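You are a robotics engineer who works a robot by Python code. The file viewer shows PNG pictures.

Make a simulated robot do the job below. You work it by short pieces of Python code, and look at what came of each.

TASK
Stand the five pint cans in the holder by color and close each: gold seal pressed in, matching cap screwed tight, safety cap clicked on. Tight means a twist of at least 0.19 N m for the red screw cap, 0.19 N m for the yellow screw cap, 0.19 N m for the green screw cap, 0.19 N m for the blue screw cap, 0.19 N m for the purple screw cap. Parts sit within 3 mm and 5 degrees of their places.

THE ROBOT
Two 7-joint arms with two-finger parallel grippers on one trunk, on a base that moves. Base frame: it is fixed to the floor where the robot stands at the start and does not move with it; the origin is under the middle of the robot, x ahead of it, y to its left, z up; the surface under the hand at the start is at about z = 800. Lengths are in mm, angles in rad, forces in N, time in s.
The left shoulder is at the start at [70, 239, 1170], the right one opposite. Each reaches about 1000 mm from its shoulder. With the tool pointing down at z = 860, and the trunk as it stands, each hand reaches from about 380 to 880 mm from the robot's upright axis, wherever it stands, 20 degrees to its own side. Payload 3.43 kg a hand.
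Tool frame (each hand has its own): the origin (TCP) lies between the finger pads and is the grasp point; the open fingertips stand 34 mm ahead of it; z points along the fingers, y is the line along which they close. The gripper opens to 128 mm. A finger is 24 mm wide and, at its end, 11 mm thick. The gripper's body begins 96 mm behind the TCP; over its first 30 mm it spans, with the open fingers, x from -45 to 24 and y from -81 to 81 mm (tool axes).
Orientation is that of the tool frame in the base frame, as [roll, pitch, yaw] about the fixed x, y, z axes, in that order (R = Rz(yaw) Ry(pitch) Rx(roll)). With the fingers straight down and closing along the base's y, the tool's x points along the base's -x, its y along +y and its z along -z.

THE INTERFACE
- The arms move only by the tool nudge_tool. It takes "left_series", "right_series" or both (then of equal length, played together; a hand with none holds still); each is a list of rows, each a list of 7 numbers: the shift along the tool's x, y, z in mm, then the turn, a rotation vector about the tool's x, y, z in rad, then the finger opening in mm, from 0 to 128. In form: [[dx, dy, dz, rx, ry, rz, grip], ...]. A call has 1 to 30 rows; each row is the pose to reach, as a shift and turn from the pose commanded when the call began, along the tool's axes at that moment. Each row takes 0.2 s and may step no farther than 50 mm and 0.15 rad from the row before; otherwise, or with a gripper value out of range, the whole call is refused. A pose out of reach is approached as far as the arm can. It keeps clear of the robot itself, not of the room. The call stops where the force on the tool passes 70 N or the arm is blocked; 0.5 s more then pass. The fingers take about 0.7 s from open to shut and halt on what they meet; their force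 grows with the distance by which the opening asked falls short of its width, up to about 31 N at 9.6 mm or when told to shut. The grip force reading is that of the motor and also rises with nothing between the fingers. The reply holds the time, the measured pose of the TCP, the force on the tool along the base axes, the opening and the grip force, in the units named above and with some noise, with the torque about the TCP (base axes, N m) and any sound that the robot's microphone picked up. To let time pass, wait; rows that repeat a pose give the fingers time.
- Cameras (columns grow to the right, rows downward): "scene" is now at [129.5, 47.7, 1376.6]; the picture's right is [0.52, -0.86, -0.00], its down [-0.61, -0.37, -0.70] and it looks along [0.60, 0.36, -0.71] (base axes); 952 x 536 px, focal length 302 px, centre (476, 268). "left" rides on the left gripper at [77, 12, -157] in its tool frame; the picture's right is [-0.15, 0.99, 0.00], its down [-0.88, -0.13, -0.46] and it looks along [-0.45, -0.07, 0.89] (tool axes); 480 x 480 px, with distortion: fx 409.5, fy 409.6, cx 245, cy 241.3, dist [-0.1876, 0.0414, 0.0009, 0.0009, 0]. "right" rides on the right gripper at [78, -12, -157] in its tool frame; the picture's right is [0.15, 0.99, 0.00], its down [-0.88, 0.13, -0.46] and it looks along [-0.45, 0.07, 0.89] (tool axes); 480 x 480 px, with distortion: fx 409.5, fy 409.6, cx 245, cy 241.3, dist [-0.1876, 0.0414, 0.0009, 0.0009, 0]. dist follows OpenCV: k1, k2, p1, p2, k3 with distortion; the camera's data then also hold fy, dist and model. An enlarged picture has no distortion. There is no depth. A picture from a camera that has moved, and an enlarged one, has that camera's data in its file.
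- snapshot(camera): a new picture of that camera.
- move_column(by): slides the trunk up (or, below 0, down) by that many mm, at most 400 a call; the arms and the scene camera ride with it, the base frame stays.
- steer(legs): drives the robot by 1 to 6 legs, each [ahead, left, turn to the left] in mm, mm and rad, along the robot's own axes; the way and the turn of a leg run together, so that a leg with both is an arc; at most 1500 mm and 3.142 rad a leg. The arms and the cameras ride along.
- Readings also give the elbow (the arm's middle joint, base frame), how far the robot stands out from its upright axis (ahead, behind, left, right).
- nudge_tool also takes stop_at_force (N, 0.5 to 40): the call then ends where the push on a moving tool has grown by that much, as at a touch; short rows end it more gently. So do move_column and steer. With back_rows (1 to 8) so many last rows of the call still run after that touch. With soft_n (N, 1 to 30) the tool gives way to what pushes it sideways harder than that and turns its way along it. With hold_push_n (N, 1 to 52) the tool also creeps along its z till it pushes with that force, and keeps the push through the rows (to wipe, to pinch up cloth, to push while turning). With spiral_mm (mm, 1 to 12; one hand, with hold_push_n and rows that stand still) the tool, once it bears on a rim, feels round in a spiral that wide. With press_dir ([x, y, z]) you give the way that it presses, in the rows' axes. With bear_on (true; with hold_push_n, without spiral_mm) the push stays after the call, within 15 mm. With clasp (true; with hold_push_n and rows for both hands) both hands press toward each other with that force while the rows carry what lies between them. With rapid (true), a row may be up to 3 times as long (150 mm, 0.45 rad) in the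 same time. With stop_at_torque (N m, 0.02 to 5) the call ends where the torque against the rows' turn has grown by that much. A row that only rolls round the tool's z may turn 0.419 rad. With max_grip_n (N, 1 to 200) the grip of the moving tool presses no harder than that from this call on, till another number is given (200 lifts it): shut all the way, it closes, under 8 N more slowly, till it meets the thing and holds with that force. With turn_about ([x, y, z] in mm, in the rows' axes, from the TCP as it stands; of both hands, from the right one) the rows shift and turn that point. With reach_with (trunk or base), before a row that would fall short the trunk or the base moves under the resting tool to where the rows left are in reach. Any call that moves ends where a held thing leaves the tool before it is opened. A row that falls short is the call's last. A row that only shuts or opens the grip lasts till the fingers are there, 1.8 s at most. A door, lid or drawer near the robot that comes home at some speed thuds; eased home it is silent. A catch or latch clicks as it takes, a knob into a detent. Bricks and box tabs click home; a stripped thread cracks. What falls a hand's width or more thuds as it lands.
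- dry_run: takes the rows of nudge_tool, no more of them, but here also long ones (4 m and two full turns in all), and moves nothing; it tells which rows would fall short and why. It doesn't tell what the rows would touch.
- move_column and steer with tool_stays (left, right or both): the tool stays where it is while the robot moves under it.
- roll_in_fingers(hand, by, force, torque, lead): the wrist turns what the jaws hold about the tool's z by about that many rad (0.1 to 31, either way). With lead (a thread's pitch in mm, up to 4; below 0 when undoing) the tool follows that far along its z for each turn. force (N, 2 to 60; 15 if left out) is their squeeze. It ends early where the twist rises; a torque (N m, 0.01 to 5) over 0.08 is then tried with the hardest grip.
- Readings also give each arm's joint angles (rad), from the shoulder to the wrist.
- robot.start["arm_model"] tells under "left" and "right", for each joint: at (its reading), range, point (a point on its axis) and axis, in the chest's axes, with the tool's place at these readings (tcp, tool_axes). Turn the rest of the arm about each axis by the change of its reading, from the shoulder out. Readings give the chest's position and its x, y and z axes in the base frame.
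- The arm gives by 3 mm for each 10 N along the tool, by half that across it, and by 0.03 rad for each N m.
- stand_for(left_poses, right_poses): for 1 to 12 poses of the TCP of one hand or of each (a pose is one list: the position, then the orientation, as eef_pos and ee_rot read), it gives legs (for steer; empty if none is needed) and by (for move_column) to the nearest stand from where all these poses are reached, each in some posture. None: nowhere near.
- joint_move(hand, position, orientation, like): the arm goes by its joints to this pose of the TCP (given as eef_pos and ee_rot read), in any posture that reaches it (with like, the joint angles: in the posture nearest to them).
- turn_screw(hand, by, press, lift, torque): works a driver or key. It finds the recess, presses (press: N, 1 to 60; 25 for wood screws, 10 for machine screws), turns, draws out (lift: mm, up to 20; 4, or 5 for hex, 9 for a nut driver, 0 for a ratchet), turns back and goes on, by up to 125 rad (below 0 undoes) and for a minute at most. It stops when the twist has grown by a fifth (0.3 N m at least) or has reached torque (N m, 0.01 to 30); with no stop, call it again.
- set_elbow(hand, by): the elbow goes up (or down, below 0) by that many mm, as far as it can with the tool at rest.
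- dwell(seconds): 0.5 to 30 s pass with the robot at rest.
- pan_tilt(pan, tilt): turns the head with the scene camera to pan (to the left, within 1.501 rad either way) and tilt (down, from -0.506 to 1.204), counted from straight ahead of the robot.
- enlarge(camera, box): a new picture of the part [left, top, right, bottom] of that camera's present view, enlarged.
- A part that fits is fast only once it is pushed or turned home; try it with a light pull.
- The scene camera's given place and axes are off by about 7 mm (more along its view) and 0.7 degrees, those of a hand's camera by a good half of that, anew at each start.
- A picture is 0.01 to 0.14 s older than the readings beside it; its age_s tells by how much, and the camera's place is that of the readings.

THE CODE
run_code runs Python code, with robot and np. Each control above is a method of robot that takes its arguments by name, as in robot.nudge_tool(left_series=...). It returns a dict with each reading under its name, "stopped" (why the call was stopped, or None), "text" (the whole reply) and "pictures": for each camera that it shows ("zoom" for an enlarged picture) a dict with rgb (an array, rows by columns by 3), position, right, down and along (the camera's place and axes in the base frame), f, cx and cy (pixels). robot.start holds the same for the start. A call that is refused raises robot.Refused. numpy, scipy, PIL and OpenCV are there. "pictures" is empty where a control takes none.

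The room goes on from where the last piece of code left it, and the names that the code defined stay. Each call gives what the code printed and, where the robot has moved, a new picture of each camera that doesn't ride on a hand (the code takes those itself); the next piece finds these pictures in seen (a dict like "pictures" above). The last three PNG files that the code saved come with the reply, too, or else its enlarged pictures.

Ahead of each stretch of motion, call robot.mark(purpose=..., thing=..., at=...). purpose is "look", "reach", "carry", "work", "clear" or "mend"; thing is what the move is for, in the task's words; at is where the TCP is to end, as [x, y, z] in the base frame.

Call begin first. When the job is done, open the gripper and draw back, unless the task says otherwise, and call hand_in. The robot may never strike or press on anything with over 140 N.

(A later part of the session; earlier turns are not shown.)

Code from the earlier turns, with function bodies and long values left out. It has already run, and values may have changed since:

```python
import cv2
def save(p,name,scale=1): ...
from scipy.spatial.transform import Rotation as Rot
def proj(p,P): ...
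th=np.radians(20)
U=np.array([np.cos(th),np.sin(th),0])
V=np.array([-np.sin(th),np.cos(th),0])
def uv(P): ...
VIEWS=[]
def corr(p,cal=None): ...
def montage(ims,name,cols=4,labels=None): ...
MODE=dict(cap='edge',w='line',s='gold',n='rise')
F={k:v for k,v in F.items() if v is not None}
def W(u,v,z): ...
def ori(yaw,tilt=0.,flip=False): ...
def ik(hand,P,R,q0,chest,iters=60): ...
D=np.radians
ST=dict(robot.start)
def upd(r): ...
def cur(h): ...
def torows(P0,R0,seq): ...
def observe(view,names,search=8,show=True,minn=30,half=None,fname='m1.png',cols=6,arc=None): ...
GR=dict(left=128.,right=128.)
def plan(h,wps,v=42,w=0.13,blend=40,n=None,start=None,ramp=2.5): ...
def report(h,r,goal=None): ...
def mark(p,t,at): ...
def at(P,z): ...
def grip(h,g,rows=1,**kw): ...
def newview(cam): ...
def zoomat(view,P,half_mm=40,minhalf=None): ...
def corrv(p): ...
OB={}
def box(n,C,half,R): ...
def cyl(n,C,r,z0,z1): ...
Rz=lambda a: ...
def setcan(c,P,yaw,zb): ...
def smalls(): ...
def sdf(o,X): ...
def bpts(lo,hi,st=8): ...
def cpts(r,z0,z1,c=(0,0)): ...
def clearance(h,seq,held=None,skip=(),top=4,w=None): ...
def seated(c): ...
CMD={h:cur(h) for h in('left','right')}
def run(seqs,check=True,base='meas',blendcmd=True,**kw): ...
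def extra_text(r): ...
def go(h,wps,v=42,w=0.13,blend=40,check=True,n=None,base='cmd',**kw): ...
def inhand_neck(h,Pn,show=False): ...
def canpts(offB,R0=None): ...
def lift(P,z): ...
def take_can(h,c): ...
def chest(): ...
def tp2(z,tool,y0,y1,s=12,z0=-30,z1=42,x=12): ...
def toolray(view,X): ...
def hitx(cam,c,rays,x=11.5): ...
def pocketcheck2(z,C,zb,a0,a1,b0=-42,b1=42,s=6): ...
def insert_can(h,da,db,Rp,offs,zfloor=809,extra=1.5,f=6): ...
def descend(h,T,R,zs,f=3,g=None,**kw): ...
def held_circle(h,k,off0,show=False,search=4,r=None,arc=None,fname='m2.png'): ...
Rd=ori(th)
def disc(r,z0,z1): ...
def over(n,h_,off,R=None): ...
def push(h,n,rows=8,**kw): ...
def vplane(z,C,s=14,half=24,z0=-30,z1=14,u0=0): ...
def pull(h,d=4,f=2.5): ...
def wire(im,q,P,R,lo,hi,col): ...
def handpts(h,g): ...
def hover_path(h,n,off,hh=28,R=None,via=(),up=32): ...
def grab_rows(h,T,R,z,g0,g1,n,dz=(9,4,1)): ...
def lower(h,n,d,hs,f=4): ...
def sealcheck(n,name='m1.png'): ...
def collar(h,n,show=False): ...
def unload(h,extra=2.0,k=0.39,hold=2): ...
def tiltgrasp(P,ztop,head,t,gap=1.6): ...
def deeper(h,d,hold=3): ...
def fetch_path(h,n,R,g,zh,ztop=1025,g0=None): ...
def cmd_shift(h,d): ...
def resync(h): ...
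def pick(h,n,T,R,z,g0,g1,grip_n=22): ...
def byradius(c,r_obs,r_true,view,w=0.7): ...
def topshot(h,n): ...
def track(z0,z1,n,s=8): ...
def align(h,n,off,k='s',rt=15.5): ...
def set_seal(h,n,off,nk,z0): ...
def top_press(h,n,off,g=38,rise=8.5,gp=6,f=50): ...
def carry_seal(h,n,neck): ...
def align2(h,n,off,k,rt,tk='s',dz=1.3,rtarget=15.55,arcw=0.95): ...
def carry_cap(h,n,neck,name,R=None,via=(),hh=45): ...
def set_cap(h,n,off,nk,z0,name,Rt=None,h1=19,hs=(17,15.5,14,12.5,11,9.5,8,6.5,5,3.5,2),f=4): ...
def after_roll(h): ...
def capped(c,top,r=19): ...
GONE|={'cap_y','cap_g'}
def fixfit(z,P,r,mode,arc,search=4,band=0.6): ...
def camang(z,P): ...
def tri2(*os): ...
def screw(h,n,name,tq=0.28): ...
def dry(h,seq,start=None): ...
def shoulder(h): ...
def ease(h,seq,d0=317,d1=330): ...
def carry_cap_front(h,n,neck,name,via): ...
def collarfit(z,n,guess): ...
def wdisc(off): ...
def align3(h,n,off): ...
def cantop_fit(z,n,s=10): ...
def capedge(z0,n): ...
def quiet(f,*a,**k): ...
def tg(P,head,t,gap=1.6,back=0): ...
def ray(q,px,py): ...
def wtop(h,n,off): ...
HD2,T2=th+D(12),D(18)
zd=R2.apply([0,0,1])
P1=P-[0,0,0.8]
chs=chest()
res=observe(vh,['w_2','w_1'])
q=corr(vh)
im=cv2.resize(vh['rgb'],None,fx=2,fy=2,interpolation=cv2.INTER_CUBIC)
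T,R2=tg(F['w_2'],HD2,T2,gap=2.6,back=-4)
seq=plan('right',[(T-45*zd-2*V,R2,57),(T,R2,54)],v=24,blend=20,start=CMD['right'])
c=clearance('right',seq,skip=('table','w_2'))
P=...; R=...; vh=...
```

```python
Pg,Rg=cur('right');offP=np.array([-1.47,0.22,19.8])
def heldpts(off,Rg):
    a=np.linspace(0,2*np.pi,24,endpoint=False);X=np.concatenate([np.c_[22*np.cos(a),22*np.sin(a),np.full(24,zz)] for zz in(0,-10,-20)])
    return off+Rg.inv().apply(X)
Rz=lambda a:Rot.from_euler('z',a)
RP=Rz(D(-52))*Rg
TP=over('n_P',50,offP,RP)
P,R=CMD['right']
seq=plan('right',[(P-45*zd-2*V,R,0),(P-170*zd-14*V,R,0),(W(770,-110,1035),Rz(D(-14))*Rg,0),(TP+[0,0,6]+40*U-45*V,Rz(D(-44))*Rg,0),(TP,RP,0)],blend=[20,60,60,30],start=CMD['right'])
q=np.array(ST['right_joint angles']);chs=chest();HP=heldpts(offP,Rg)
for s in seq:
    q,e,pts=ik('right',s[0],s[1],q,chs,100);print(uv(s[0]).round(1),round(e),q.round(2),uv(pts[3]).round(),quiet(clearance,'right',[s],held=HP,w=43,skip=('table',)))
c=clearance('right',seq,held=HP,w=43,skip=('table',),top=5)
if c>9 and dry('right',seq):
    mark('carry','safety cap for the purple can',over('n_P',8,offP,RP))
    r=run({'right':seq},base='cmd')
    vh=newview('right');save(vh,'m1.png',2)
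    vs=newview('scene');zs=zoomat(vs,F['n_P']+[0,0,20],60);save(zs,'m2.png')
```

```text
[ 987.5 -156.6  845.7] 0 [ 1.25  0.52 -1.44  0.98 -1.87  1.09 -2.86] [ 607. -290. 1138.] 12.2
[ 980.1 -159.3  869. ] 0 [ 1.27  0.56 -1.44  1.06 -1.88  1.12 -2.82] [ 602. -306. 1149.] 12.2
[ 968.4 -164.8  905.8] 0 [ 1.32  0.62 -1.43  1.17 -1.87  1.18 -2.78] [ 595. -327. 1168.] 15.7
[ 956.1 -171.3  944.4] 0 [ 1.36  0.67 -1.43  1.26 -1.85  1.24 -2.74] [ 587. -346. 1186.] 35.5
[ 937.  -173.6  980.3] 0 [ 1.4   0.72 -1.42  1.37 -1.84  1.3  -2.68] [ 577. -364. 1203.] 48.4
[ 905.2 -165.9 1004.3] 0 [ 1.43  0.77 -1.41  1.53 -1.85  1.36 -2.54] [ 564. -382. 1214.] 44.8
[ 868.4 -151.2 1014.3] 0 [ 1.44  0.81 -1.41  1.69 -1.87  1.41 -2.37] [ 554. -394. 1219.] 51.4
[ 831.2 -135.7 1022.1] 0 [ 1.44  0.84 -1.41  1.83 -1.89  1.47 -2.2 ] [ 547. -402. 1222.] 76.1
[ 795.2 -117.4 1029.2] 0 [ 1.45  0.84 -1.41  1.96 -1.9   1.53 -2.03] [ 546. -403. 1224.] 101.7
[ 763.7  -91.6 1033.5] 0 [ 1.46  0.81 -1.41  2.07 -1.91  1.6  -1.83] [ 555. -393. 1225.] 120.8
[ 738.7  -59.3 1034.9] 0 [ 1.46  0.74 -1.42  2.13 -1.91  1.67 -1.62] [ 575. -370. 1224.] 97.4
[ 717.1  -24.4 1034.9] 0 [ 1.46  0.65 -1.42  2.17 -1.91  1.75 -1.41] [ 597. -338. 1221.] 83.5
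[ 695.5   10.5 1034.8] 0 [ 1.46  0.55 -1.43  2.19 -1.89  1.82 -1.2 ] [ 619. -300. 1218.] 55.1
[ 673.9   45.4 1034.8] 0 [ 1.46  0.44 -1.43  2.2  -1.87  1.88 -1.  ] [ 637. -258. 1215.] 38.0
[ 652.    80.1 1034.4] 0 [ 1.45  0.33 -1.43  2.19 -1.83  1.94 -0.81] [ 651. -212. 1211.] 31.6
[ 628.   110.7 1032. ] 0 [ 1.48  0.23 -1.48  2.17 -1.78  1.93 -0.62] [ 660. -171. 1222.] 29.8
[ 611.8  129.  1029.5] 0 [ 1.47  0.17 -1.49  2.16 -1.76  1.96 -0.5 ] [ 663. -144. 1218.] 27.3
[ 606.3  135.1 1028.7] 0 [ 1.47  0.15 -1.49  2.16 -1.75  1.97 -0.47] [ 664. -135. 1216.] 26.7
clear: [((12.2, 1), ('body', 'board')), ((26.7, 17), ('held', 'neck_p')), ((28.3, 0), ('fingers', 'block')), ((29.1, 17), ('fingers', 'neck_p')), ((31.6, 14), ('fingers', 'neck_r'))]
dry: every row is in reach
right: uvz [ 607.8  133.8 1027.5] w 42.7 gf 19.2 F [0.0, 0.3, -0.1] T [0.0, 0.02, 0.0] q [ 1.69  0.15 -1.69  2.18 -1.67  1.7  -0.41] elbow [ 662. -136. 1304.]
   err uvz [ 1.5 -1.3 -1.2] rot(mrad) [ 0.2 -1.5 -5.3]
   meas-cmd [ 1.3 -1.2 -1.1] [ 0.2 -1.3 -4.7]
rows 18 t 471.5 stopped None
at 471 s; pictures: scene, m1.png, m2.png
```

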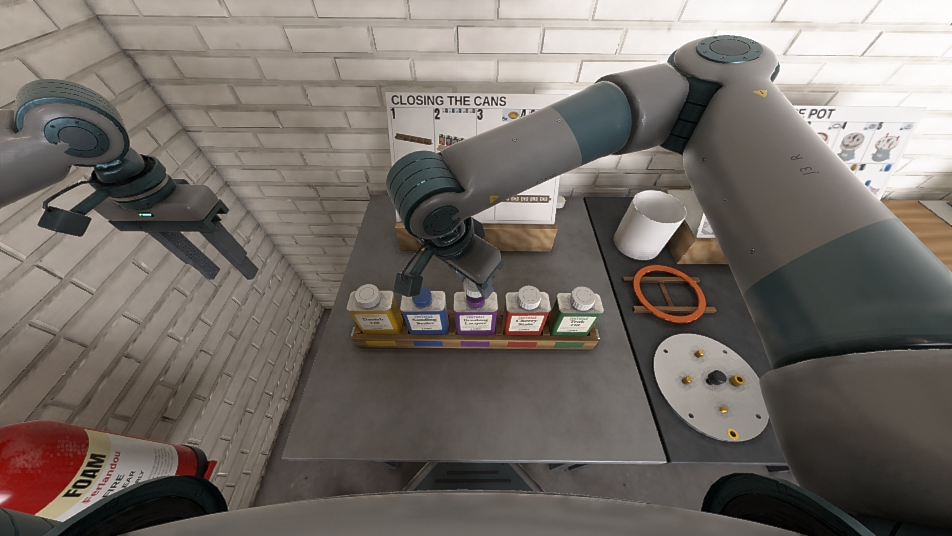

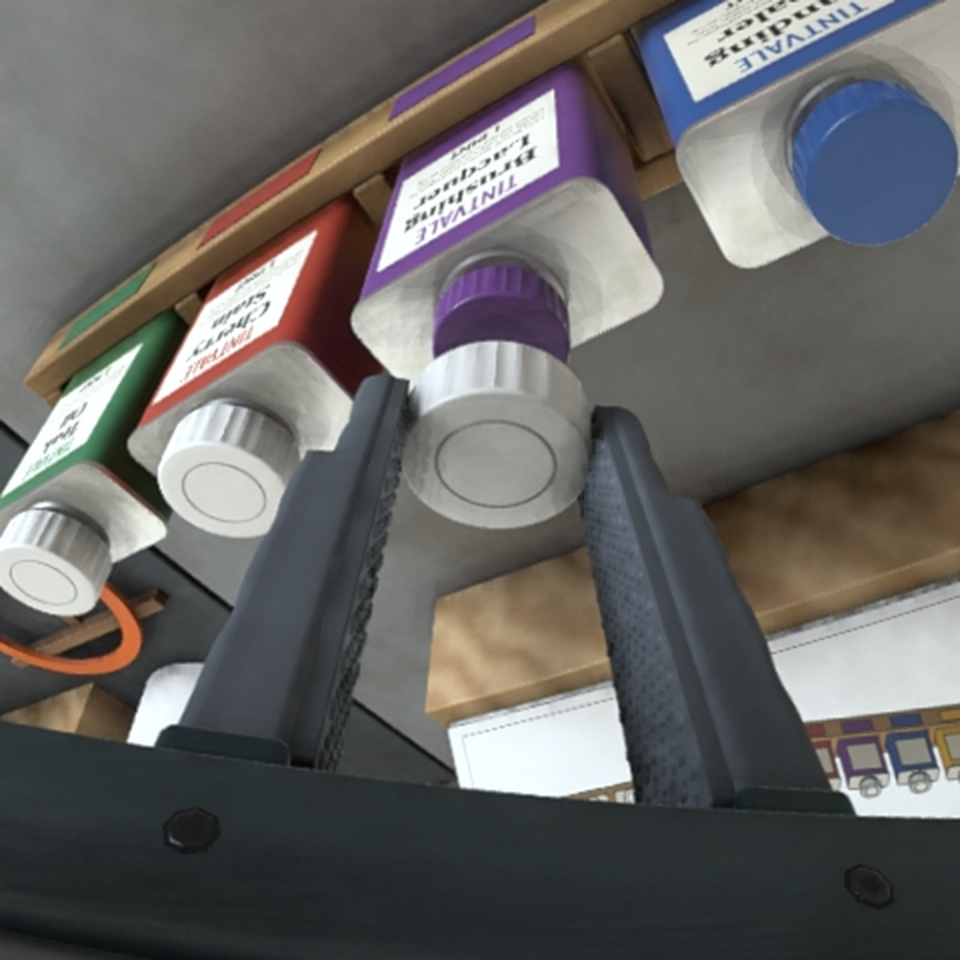

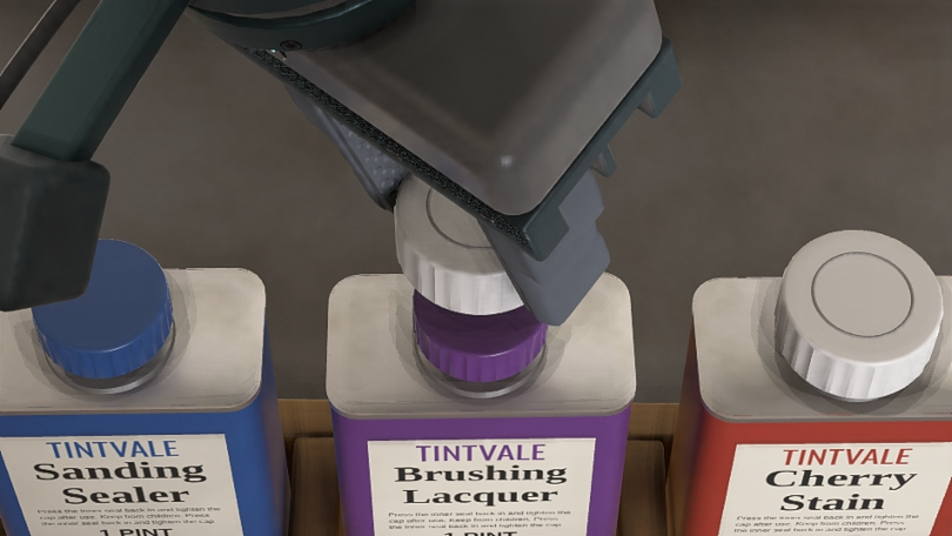

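```python
def rel2(n,off,scene_arc=None,h='right',wh=0.5,show=True,use_scene=True):
    "offset of the held safety cap from the screw cap, each camera comparing the two in its own picture"
    P,R=cur(h);X=P+R.apply(off);h0=X[2]-F[n][2];eq=[];vis=[]
    for cam in (h,'scene')[:2 if use_scene else 1]:
        vw=newview(cam);z=zoomat(vw,(X+F[n]-[0,0,10])/2,48);a=camang(z,F[n])
        ow=fixfit(z,X,13.49,MODE['w'],scene_arc if cam=='scene' else None,search=4)
        oc=fixfit(z,F[n]-[0,0,10.6],18.4,'edge',(a-1.15,a+1.15),search=3.0,band=0.5)
        d=(ow['cf']-oc['cf'])[:2];ray_=ow['cf']-ow['pos'];k=ray_[:2]/ray_[2]
        print(cam,'ring',uv(ow['cf']-F[n]),round(ow['r'],2),ow['n'],'| screw cap',uv(oc['cf']-F[n]),round(oc['r'],2),oc['n'],'| diff',uv(np.r_[d,0])[:2],'per mm up',uv(np.r_[k,0])[:2])
        eq.append((d,k));vis+=[ow['vis'],oc['vis']]
    A=[];b=[]
    for d,k in eq:
        for i in range(2): A.append([i==0,i==1,-k[i]]);b.append(d[i])
    A.append([0,0,wh]);b.append(0)
    x=np.linalg.lstsq(np.array(A,float),np.array(b),rcond=None)[0];print('offset uv',uv(np.r_[x[:2],0])[:2],'height',round(h0+x[2],1),'(arm',round(h0,1),') resid',(np.array(A,float)@x-b).round(2))
    if show: montage(vis,'m1.png',4)
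    return np.r_[x[:2],h0+x[2]]
d=rel2('n_P',offP,scene_arc=(th+D(75),th+D(190)),wh=0.25)
```

```text
right ring [ 1.07 -1.11 48.8 ] 13.49 72 | screw cap [ -0.83   0.24 -10.6 ] 18.49 58 | diff [ 1.9  -1.35] per mm up [-0.79  0.54]
scene ring [ 0.77 -0.41 48.8 ] 13.77 72 | screw cap [ -1.84  -0.79 -10.6 ] 17.97 65 | diff [2.6  0.39] per mm up [-0.7  0. ]
offset uv [0.7  0.09] height 50.9 (arm 48.8 ) resid [ 0.31  0.44 -0.31 -0.44  0.52]
at 471 s; pictures: m1.png
```

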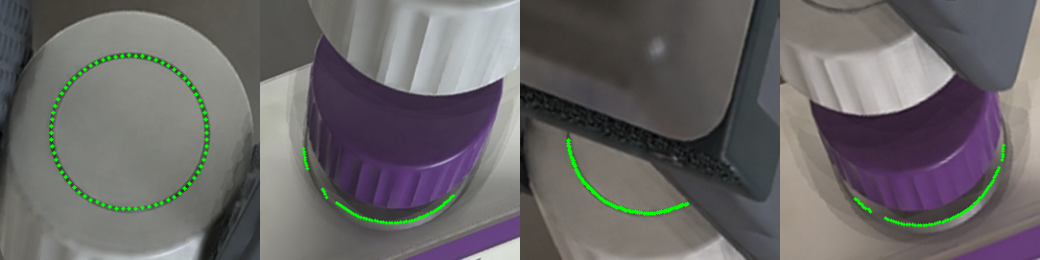

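```python
def chroma(z,n):
    g=z['rgb'].astype(np.float32)
    c={'n_P':(g[...,0]+g[...,2])/2-g[...,1],'n_B':g[...,2]-g[...,0]}[n]/(g.mean(2)+40)*400
    z2=dict(z);z2['rgb']=np.repeat(np.clip(c+30,1,255)[...,None],3,2).astype(np.uint8);return z2
def rel2(n,off,scene_arc=None,h='right',wh=0.5,show=True,use_scene=True,span=1.15):
    P,R=cur(h);X=P+R.apply(off);h0=X[2]-F[n][2];eq=[];vis=[]
    for cam in (h,'scene')[:2 if use_scene else 1]:
        vw=newview(cam);z=zoomat(vw,(X+F[n]-[0,0,10])/2,48);a=camang(z,F[n])
        ow=fixfit(z,X,13.49,MODE['w'],scene_arc if cam=='scene' else None,search=4)
        oc=fixfit(chroma(z,n),F[n]-[0,0,10.6],18.4,'fall',(a-span,a+span),search=3.0,band=0.7)
        d=(ow['cf']-oc['cf'])[:2];ray_=ow['cf']-ow['pos'];k=ray_[:2]/ray_[2]
        print(cam,'ring',uv(ow['cf']-F[n]),round(ow['r'],2),ow['n'],'| screw cap',uv(oc['cf']-F[n]),round(oc['r'],2),oc['n'],'| diff',uv(np.r_[d,0])[:2],'per mm up',uv(np.r_[k,0])[:2])
        eq.append((d,k));vis+=[ow['vis'],oc['vis']]
        if h0>38:
            ot=fixfit(z,F[n]+[0,0,3.0],18.2,'edge',(a-span,a+span),search=3.0,band=0.6);print('    top edge',uv(ot['cf']-F[n]),round(ot['r'],2),ot['n']);vis.append(ot['vis'])
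    A=[];b=[]
    for d,k in eq:
        for i in range(2): A.append([i==0,i==1,-k[i]]);b.append(d[i])
    A.append([0,0,wh]);b.append(0)
    x=np.linalg.lstsq(np.array(A,float),np.array(b),rcond=None)[0];print('offset uv',uv(np.r_[x[:2],0])[:2],'height',round(h0+x[2],1),'(arm',round(h0,1),') resid',(np.array(A,float)@x-b).round(2))
    if show: montage(vis,'m1.png',3 if h0>38 else 4)
    return np.r_[x[:2],h0+x[2]]
d=rel2('n_P',offP,scene_arc=(th+D(75),th+D(190)),wh=0.25)
```

```text
right ring [ 1.07 -1.11 48.8 ] 13.49 72 | screw cap [  1.39  -1.94 -10.6 ] 18.53 70 | diff [-0.32  0.84] per mm up [-0.79  0.54]
    top edge [ 1.81 -2.44  3.  ] 19.38 51
scene ring [ 0.77 -0.41 48.8 ] 13.76 72 | screw cap [  1.14  -0.89 -10.6 ] 18.19 72 | diff [-0.38  0.48] per mm up [-0.7  0. ]
    top edge [ 1.34 -0.4   3.  ] 18.61 48
offset uv [-0.02  0.54] height 48.4 (arm 48.8 ) resid [-0.02 -0.07  0.02  0.07 -0.11]
at 471 s; pictures: m1.png
```

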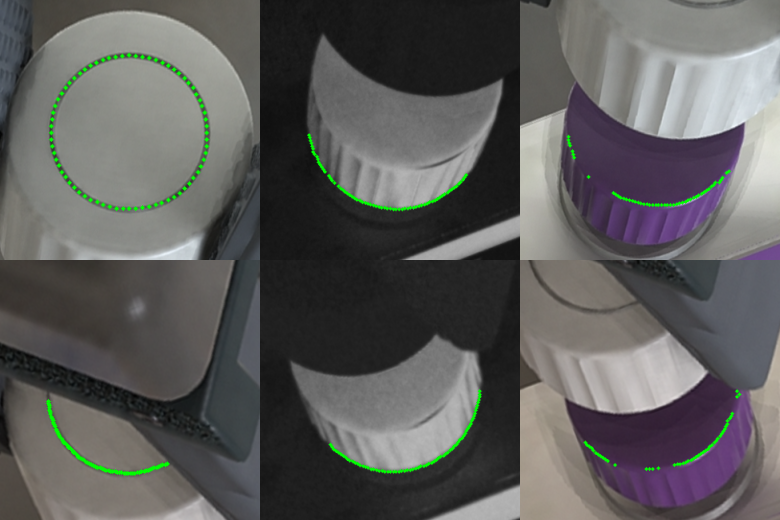

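```python
P,R=cur('right');T=P-d+[0,0,28]
r=run({'right':plan('right',[(T,RP)],v=14)})
d=rel2('n_P',offP,scene_arc=(th+D(75),th+D(190)),wh=0.25,span=1.0)
```

```text
right: uvz [ 605.2  134.6 1008.2] w 42.7 gf 19.2 F [0.3, 0.0, 0.4] T [0.0, -0.02, 0.0] q [ 1.65  0.14 -1.72  2.18 -1.71  1.69 -0.41] elbow [ 665. -135. 1288.]
   err uvz [-2.6  1.4  1.1] rot(mrad) [ 0.2 -1.5  6.7]
   meas-cmd [-1.1  0.1 -0. ] [ 0.4 -2.5  1.8]
rows 4 t 472.6 stopped None
right ring [-1.42 -0.21 29.5 ] 13.49 72 | screw cap [  0.64  -1.94 -10.6 ] 18.57 71 | diff [-2.06  1.72] per mm up [-0.79  0.53]
scene ring [-0.7   0.02 29.5 ] 13.8 66 | screw cap [  1.17  -1.14 -10.6 ] 17.95 68 | diff [-1.87  1.16] per mm up [-0.67  0.  ]
offset uv [-1.4   1.24] height 28.7 (arm 29.5 ) resid [ 0.07 -0.06 -0.07  0.06 -0.19]
at 473 s; pictures: scene, m1.png
```

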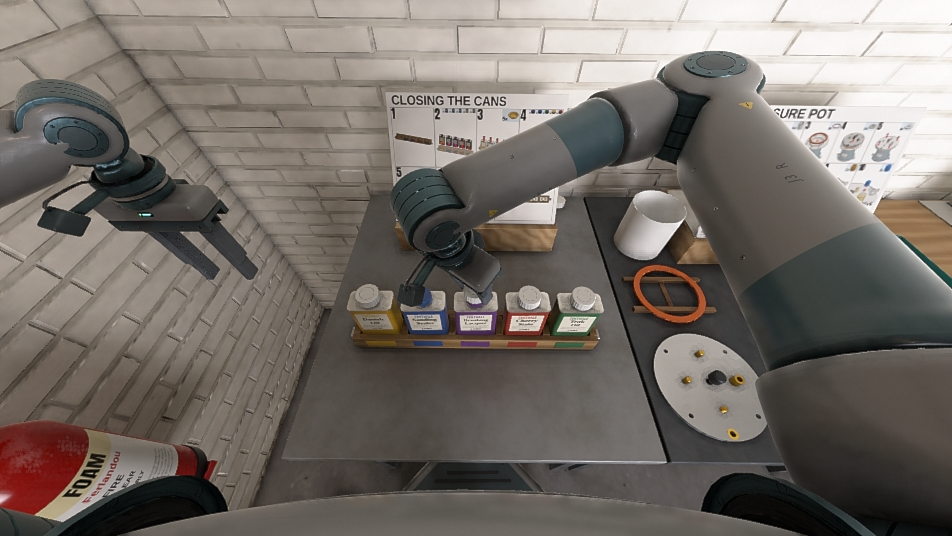

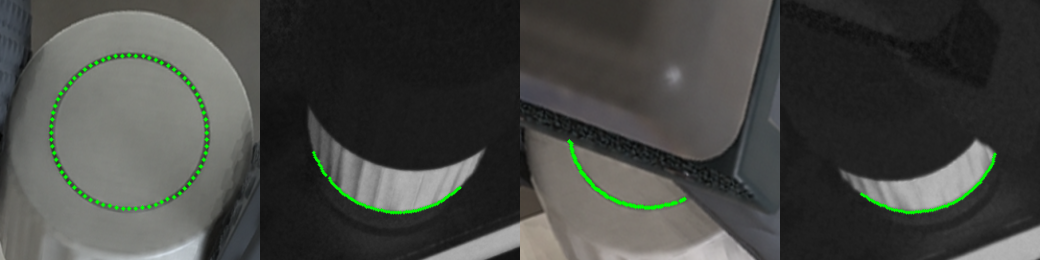

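```python
hh=lower('right','n_P',d+np.r_[(-0.15*U)[:2],0],(27,25.5,24.2,23,21.5,20,18,16,14,12,10,8.5,7,5.5,4),f=4)
vs=newview('scene');zs=zoomat(vs,F['n_P']+[0,0,0],50);save(zs,'m2.png')
vh=newview('right');zh=zoomat(vh,F['n_P']+[0,0,0],50);save(zh,'m1.png',1.5)
```

```text
right: uvz [608.1 133.  988.1] w 42.7 gf 18.9 F [-0.1, -0.8, 0.6] T [-0.02, 0.01, -0.04] q [ 1.62  0.14 -1.75  2.17 -1.76  1.68 -0.41] elbow [ 665. -135. 1276.]
   err uvz [ 1.3 -0.3  4.6] rot(mrad) [0. 0. 0.]
   meas-cmd [ 0.2 -0.2  0. ] [ 0.3 -2.3  1.6]
rows 15 t 476.2 stopped stopped in row 15 (right hand): the force on the tool changed by as much as was asked; the commanded pose now lies on the row's line, as far along as the tool got
height over lip 8.6
at 476 s; pictures: scene, m2.png, m1.png
```

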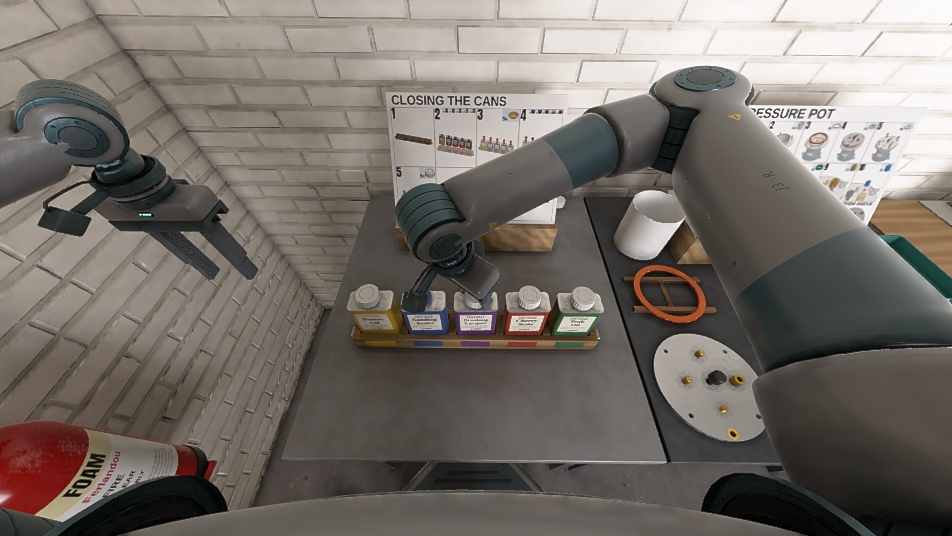

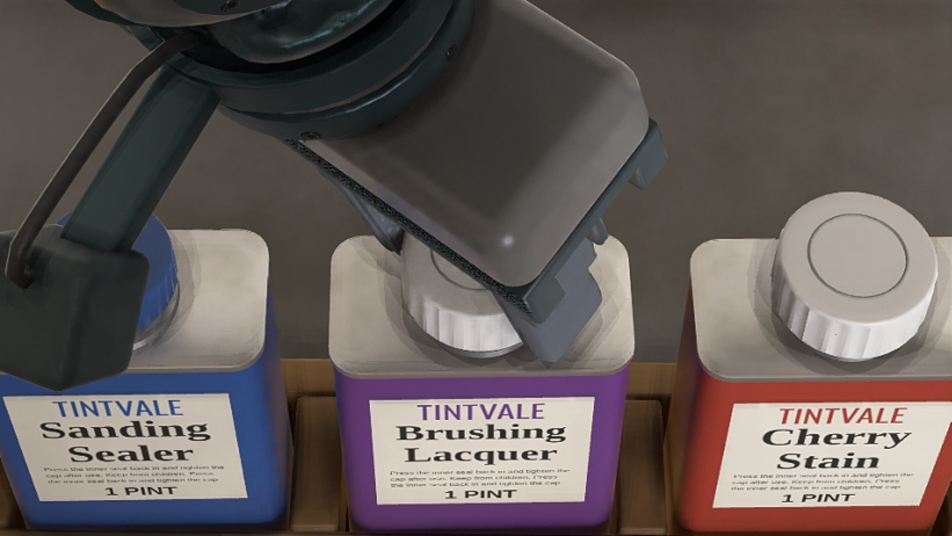

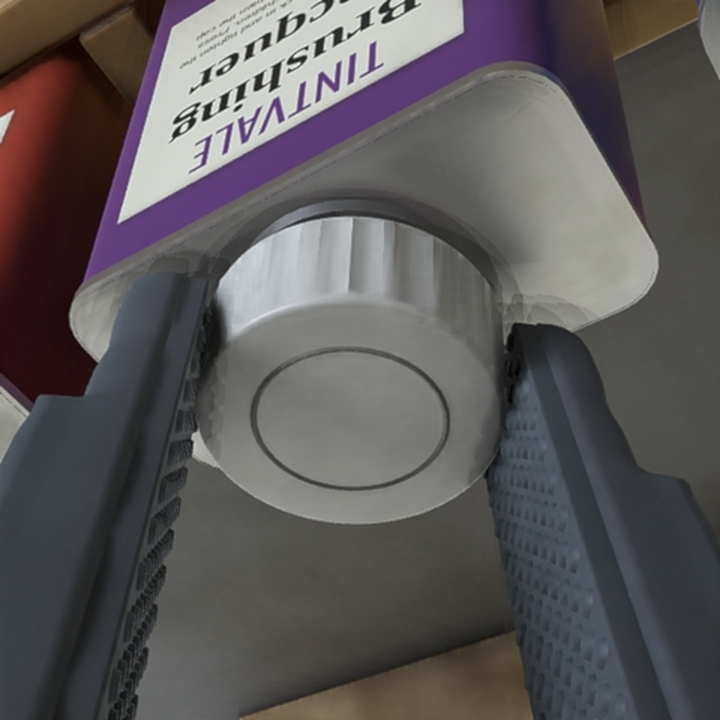

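```python
def downdir(h,lean=D(3)):
    P,R=cur(h);dn=R.inv().apply([0,0,-1.]);t=np.arccos(dn[2]);d=dn*np.sin(t-lean)+np.array([0,0,1.])*np.sin(lean);return d/np.linalg.norm(d)
def unload_dir(h,dn,extra=1.2,k=0.39,hold=2):
    P0,_=cur(h);dd=k*ST[h+'_contact_force'][2]+extra;g=float(GR[h])
    r=upd(robot.nudge_tool(**{h+'_series':[[*map(float,-dn*x),0,0,0,g] for x in [dd*.5,dd*.85,dd]+[dd]*hold]}));report(h,r);print('moved',uv(cur(h)[0]-P0),'mean',r.get(h+'_mean force'));extra_text(r);resync(h);return r
dn=downdir('right');print(dn)
mark('work','safety cap for the purple can',over('n_P',7,offP,RP))
r=push('right',40,10,max_grip_n=200,press_dir=[float(x) for x in dn])
if 'snap' in r['text']: r=unload_dir('right',dn)
wtop('right','n_P',offP)
vs=newview('scene');zs=zoomat(vs,F['n_P']+[0,0,0],50);save(zs,'m2.png')
vh=newview('right');zh=zoomat(vh,F['n_P']+[0,0,0],50);save(zh,'m1.png',1.5)
```

```text
[ 0.26 -0.    0.97]
right: uvz [606.1 134.8 984. ] w 42.7 gf 31.6 F [-1.8, -3.8, 37.6] T [-0.23, -0.18, 0.03] q [ 1.62  0.14 -1.76  2.16 -1.77  1.69 -0.41] elbow [ 665. -130. 1272.]
moved [-2.01  1.79 -4.1 ] t 478.5 stopped None
   >> heard: snap
right: uvz [606.3 134.4 984.1] w 42.4 gf 30.3 F [1.4, -0.8, -3.9] T [0.01, -0.15, 0.01] q [ 1.62  0.14 -1.76  2.17 -1.76  1.69 -0.4 ] elbow [ 665. -133. 1272.]
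moved [ 0.27 -0.42  0.1 ] mean [0.58, 0.13, -1.78]
cap top in tool [-2.15  0.27 18.21] from lip [ 0.26 -0.8   7.16]
at 480 s; pictures: scene, m2.png, m1.png
```

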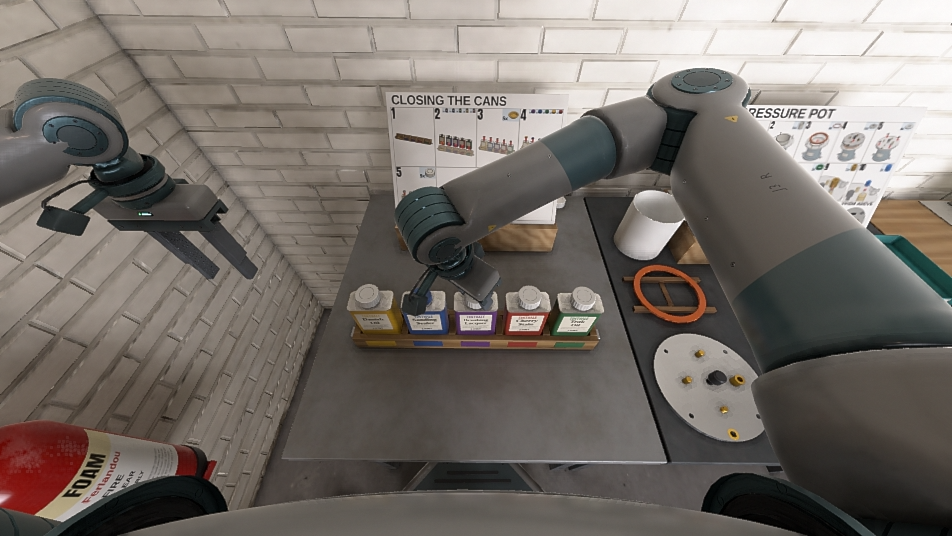

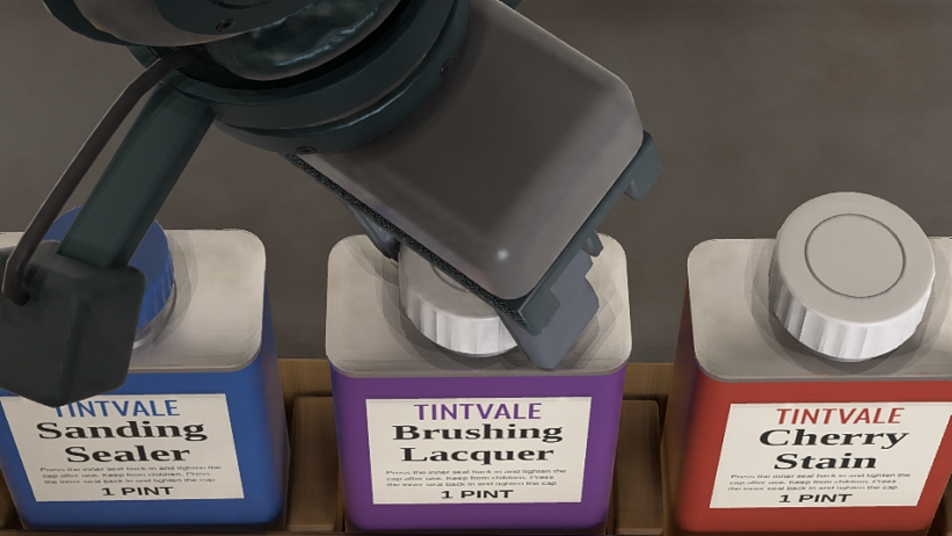

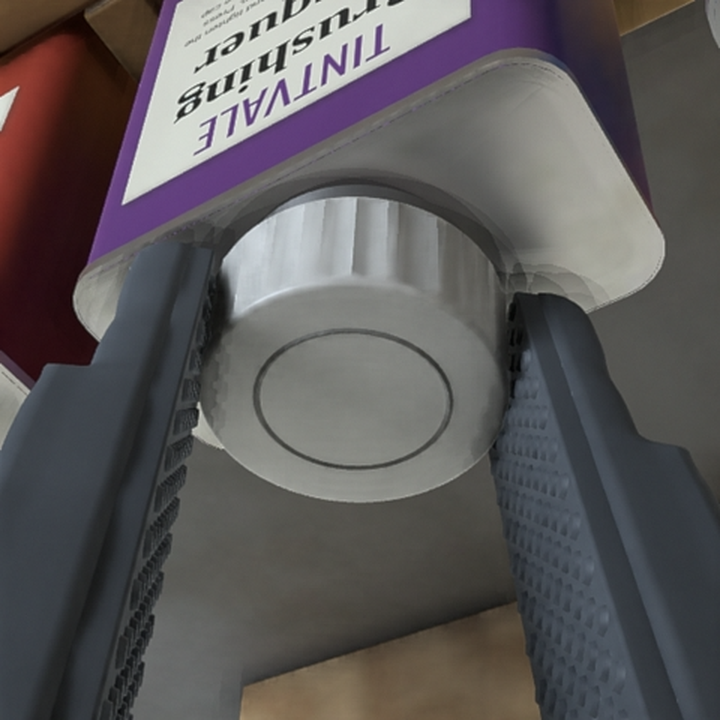

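```python
capped('p',9,22)
q0=np.array([1.24,0.52,-1.44,0.98,-1.88,1.08,-2.86]);chs=chest()
for t in (26,29,32,35):
    for hd in (4,7,10,13):
        T,R=tg(F['w_1'],th+D(hd),D(t),gap=2.6,back=-6);zd=R.apply([0,0,1])
        q,e,pts=ik('right',T,R,q0,chs,200)
        path=[(T-s*zd-s*0.06*V,R,54) for s in (0,20,40,70,100,140)]
        txt=robot.dry_run(right_series=torows(*CMD['right'],[(W(780,-120,1035),ori(th,D(t)),57)]+path[::-1]))['text']
        print(t,hd,'e',round(e),q.round(2),'short' in txt,end=' ');clearance('right',path,skip=('table','w_1'),top=3)
```

```text
26 4 e 0 [ 1.25  0.3  -1.39  0.55 -1.9   0.91 -2.92] False clear: [((1.3, 3), ('body', 'board')), ((9.0, 0), ('fingers', 'block')), ((20.6, 0), ('body', 'block'))]
26 7 e 7 [ 1.35  0.33 -1.79  0.61 -1.57  0.78 -2.91] False clear: [((6.3, 3), ('body', 'board')), ((9.4, 0), ('fingers', 'block')), ((20.6, 0), ('body', 'block'))]
26 10 e 90 [ 1.3   0.41 -1.56  0.67 -1.83  0.84 -2.86] True clear: [((9.9, 0), ('fingers', 'block')), ((10.5, 3), ('body', 'board')), ((20.6, 0), ('body', 'block'))]
26 13 e 70 [ 1.43  0.37 -2.06  0.65 -1.33  0.68 -2.97] True clear: [((10.5, 0), ('fingers', 'block')), ((14.4, 3), ('body', 'board')), ((21.1, 0), ('body', 'block'))]
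29 4 e 0 [ 1.23  0.36 -1.41  0.67 -1.96  0.86 -2.82] False clear: [((1.1, 3), ('body', 'board')), ((9.2, 0), ('fingers', 'block')), ((16.9, 0), ('body', 'block'))]
29 7 e 0 [ 1.23  0.36 -1.4   0.66 -1.93  0.86 -2.91] False clear: [((5.8, 3), ('body', 'board')), ((9.7, 0), ('fingers', 'block')), ((16.9, 0), ('body', 'block'))]
29 10 e 0 [ 1.32  0.37 -1.71  0.65 -1.62  0.74 -2.97] False clear: [((10.3, 0), ('fingers', 'block')), ((11.0, 3), ('body', 'board')), ((16.9, 0), ('body', 'block'))]
29 13 e 105 [ 1.31  0.46 -1.6   0.74 -1.84  0.77 -2.86] True clear: [((11.1, 0), ('fingers', 'block')), ((16.0, 3), ('body', 'board')), ((17.9, 0), ('body', 'block'))]
32 4 e 0 [ 1.22  0.4  -1.42  0.77 -2.03  0.82 -2.73] False clear: [((1.3, 2), ('body', 'board')), ((9.4, 0), ('fingers', 'block')), ((12.9, 0), ('body', 'block'))]
32 7 e 0 [ 1.21  0.41 -1.41  0.76 -1.98  0.81 -2.82] False clear: [((6.7, 3), ('body', 'board')), ((10.0, 0), ('fingers', 'block')), ((12.9, 0), ('body', 'block'))]
32 10 e 0 [ 1.21  0.41 -1.39  0.74 -1.94  0.8  -2.92] False clear: [((10.7, 0), ('fingers', 'block')), ((12.2, 3), ('body', 'board')), ((13.1, 0), ('body', 'block'))]
32 13 e 4 [ 1.35  0.41 -1.83  0.75 -1.57  0.63 -2.94] False clear: [((11.6, 0), ('fingers', 'block')), ((14.7, 0), ('body', 'block')), ((17.7, 3), ('body', 'board'))]
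35 4 e 0 [ 1.2   0.44 -1.43  0.84 -2.1   0.77 -2.65] False clear: [((1.4, 2), ('body', 'board')), ((8.6, 0), ('body', 'block')), ((9.5, 0), ('fingers', 'block'))]
35 7 e 0 [ 1.2   0.44 -1.41  0.83 -2.05  0.76 -2.75] False clear: [((7.6, 2), ('body', 'board')), ((8.6, 0), ('body', 'block')), ((10.3, 0), ('fingers', 'block'))]
35 10 e 0 [ 1.19  0.44 -1.4   0.82 -2.    0.75 -2.85] False clear: [((9.1, 0), ('body', 'block')), ((11.1, 0), ('fingers', 'block')), ((13.2, 3), ('body', 'board'))]
35 13 e 0 [ 1.19  0.45 -1.38  0.8  -1.94  0.74 -2.96] False clear: [((11.9, 0), ('body', 'block')), ((12.1, 0), ('fingers', 'block')), ((18.2, 2), ('body', 'board'))]
at 480 s; pictures: scene
```

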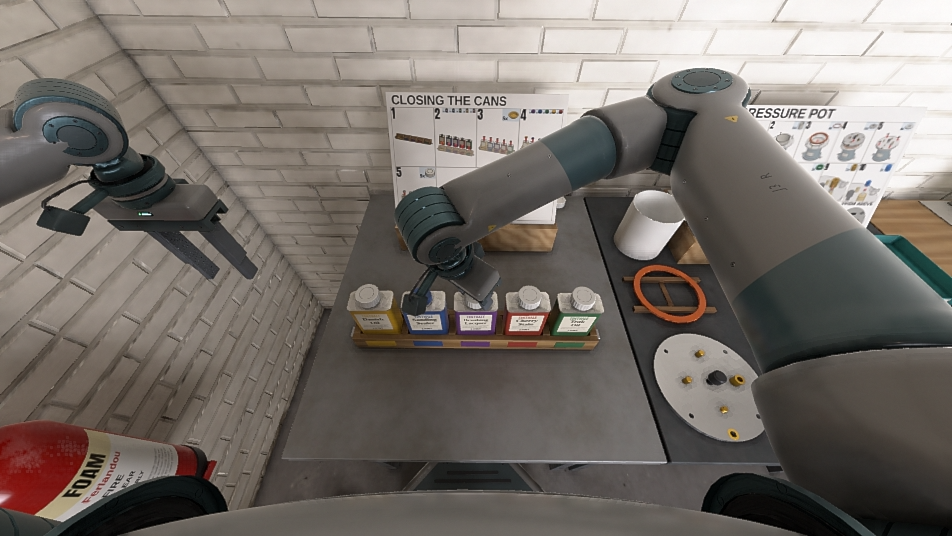

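```python
HD1,T1=th+D(10),D(31)
T,R1=tg(F['w_1'],HD1,T1,gap=2.8,back=-6);zd=R1.apply([0,0,1])
P,R=CMD['right'];P1=P-[0,0,0.5]
GR['right']=57.
seq=[(P1,R,57.)]
seq+=plan('right',[(at(P,1034),R,57),(W(770,-105,1035),ori(th-D(2),D(24)),57),(T-190*zd-22*V,R1,56),(T-125*zd-18*V,R1,55)],blend=[16,60,50],start=(P1,R))
q=np.array(ST['right_joint angles']);chs=chest()
for s in seq:
    q,e,pts=ik('right',s[0],s[1],q,chs,100);print(uv(s[0]).round(1),round(e),q.round(2),uv(pts[3]).round(),quiet(clearance,'right',[s]))
c=clearance('right',seq[3:],top=5)
if c>18 and dry('right',seq):
    mark('reach','safety cap for the blue can',T)
    r=run({'right':seq},base='cmd')
    vh=newview('right');res=observe(vh,['w_1'])
    for n in res: print(n,uv(res[n]['c']-F[n]),uv(byradius(res[n]['c'],res[n]['r'],13.49,vh,1.0)-F[n]))
    q=corr(vh);im=cv2.resize(vh['rgb'],None,fx=2,fy=2,interpolation=cv2.INTER_CUBIC)
    for a,b in ((W(885,-85,898),W(1035,-85,1157)),(W(870,-88,893),W(1102,-88,893)),(W(870,-88,800),W(1102,-88,800))):
        m=proj(q,a+np.linspace(0,1,30)[:,None]*(b-a))
        for x in m:
            if 0<x[0]<480 and 0<x[1]<480: cv2.circle(im,(int(x[0]*2+.5),int(x[1]*2+.5)),2,(0,255,0),-1)
    save(im,'m2.png')
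```

```text
[607.9 133.2 983.6] 0 [ 1.61  0.14 -1.76  2.16 -1.77  1.68 -0.43] [ 666. -133. 1270.] 4.8
[607.9 133.2 991.9] 0 [ 1.63  0.15 -1.75  2.16 -1.75  1.68 -0.43] [ 666. -134. 1276.] 5.8
[ 607.9  133.2 1016.8] 0 [ 1.66  0.15 -1.71  2.16 -1.69  1.7  -0.44] [ 665. -135. 1293.] 13.1
[ 623.7  109.9 1034.1] 0 [ 1.7   0.22 -1.7   2.19 -1.7   1.69 -0.55] [ 660. -167. 1307.] 29.4
[ 647.    75.6 1034.2] 0 [ 1.7   0.33 -1.72  2.22 -1.76  1.66 -0.72] [ 650. -212. 1308.] 28.7
[ 670.4   41.4 1034.4] 0 [ 1.71  0.44 -1.74  2.24 -1.82  1.62 -0.9 ] [ 636. -257. 1308.] 37.5
[ 693.7    7.1 1034.5] 0 [ 1.72  0.55 -1.75  2.24 -1.87  1.57 -1.09] [ 617. -300. 1308.] 69.9
[ 717.   -27.2 1034.7] 0 [ 1.72  0.66 -1.77  2.22 -1.92  1.5  -1.29] [ 594. -339. 1306.] 82.8
[ 740.5  -61.4 1034.8] 0 [ 1.73  0.75 -1.79  2.19 -1.94  1.43 -1.5 ] [ 570. -373. 1303.] 109.7
[ 768.2  -92.  1033.2] 0 [ 1.72  0.83 -1.8   2.13 -1.96  1.35 -1.7 ] [ 550. -397. 1299.] 130.6
[ 801.8 -115.8 1029.1] 0 [ 1.71  0.86 -1.81  2.03 -1.97  1.26 -1.87] [ 539. -408. 1293.] 101.5
[ 839.2 -132.5 1022.8] 0 [ 1.69  0.86 -1.81  1.92 -1.96  1.18 -2.02] [ 540. -409. 1287.] 67.6
[ 877.2 -147.6 1016. ] 0 [ 1.67  0.85 -1.81  1.79 -1.95  1.1  -2.15] [ 544. -405. 1281.] 38.2
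[ 915.3 -162.7 1009.3] 0 [ 1.65  0.83 -1.81  1.66 -1.91  1.02 -2.3 ] [ 551. -397. 1275.] 34.5
[ 952.9 -175.6  998.3] 0 [ 1.62  0.79 -1.8   1.5  -1.86  0.94 -2.45] [ 563. -385. 1265.] 44.5
[ 981.9 -177.9  972.9] 0 [ 1.57  0.73 -1.8   1.37 -1.83  0.87 -2.55] [ 578. -367. 1249.] 46.9
[ 994.4 -174.1  951.7] 0 [ 1.53  0.69 -1.8   1.29 -1.82  0.84 -2.57] [ 587. -353. 1236.] 31.0
[ 998.6 -172.9  944.7] 0 [ 1.52  0.68 -1.8   1.27 -1.82  0.83 -2.58] [ 590. -348. 1232.] 27.5
clear: [((27.5, 14), ('body', 'board')), ((28.7, 1), ('fingers', 'neck_r')), ((29.4, 0), ('fingers', 'neck_p')), ((34.5, 10), ('fingers', 'board')), ((47.6, 14), ('fingers', 'block'))]
dry: every row is in reach
right: uvz [ 999.7 -172.   947.9] w 55.7 gf 0.0 F [-0.3, 0.3, 0.3] T [-0.01, 0.02, -0.02] q [ 1.54  0.69 -1.8   1.29 -1.82  0.84 -2.57] elbow [ 588. -351. 1234.]
   err uvz [1.1 0.9 3.2] rot(mrad) [-3.4  1.5  4.1]
   meas-cmd [1.  0.8 2.9] [-3.1  1.3  3.7]
rows 18 t 484.1 stopped None
w_1 192 [-0.3  1.2] 13.44 72 | 
w_1 [0.11 1.19 0.  ] [ 0.9   1.44 -0.79]
at 484 s; pictures: scene, m1.png, m2.png
```

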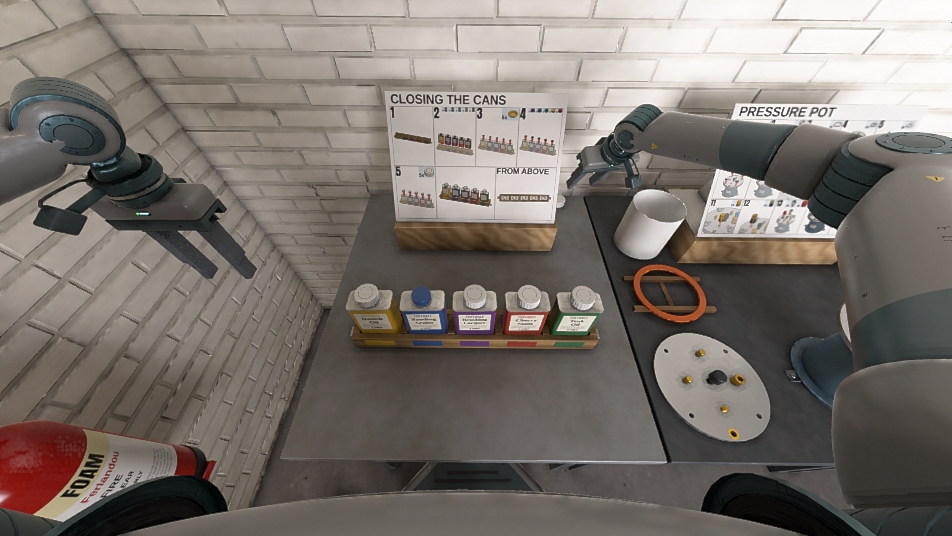

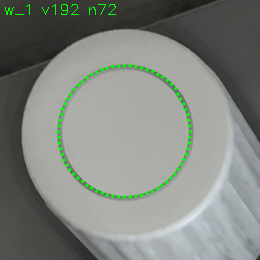

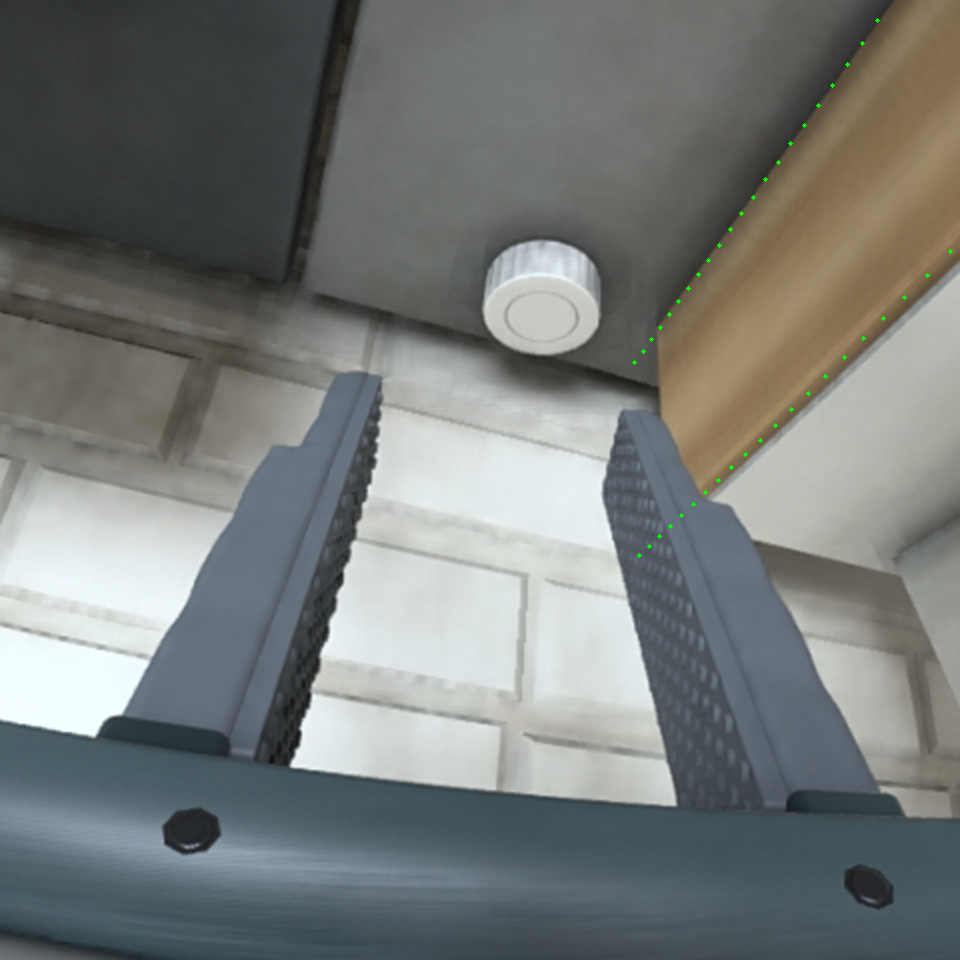

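```python
F['w_1']=F['w_1']+0.4*U+0.8*V
T,R1=tg(F['w_1'],HD1,T1,gap=2.8,back=-6)
seq=plan('right',[(T-45*zd-6*V,R1,55),(T,R1,53)],v=24,blend=20,start=CMD['right'])
for s in seq: print(uv(s[0]).round(1),quiet(clearance,'right',[s],skip=('table','w_1')),quiet(clearance,'right',[s],skip=[k for k in OB if k!='w_1']))
c=clearance('right',seq,skip=('table','w_1'))
if c>9:
    r=run({'right':seq},base='cmd')
    P,R=cur('right');e=uv(P-T);print('err',e)
    if r and not r['stopped'] and np.linalg.norm(ST['right_contact_force'])<4 and np.hypot(*e[:2])<3.5 and e[2]<3.5:
        r=grip('right',0,rows=2,max_grip_n=22)
        GONE.add('w_1');smalls()
        P,R=cur('right');off0=R.inv().apply(F['w_1']-P);print('expected',off0)
        off2,o1,z=held_circle('right','w',off0,show=True);vh=VIEWS[-1]
        print('by radius',R.inv().apply(byradius(o1['c'],o1['r'],13.49,vh,1.0)-P))
    save(newview('right'),'m1.png',2)
```

```text
[1001.  -171.7  941.1] 25.8 99.6
[1007.9 -168.3  929.4] 22.4 86.0
[1018.9 -163.   910.9] 19.2 64.7
[1030.5 -157.3  891.4] 15.6 42.8
[1042.1 -151.9  871.8] 15.5 21.7
[1053.1 -147.   853.2] 14.0 5.3
[1060.1 -143.9  841.4] 11.2 4.5
[1062.4 -142.9  837.5] 10.3 3.8
clear: [((10.3, 7), ('fingers', 'block')), ((14.5, 7), ('body', 'block')), ((15.5, 4), ('body', 'board')), ((42.9, 2), ('body', 'pot'))]
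right: uvz [1063.2 -141.   837.9] w 54.0 gf 0.0 F [0.4, 0.2, -0.6] T [0.01, -0.01, 0.03] q [ 1.33  0.42 -1.74  0.77 -1.7   0.7  -2.84] elbow [ 629. -246. 1156.]
   err uvz [0.8 1.9 0.4] rot(mrad) [-2.9 -1.5 -2.9]
   meas-cmd [0.7 1.7 0.3] [-2.6 -1.3 -2.6]
rows 8 t 486.2 stopped None
err [0.81 1.87 0.38]
right: uvz [1063.1 -141.6  837.9] w 42.2 gf 18.5 F [0.7, 0.4, 0.7] T [0.01, 0.03, 0.01] q [ 1.33  0.41 -1.74  0.76 -1.69  0.7  -2.85] elbow [ 631. -246. 1155.]
stopped None
expected [ 0.86 -1.07 22.1 ]
held w in tool [ 1.37  0.12 21.79] r 13.44 n 71 rms 0.09
by radius [ 1.09  0.16 22.4 ]
at 487 s; pictures: scene, m2.png, m1.png
```

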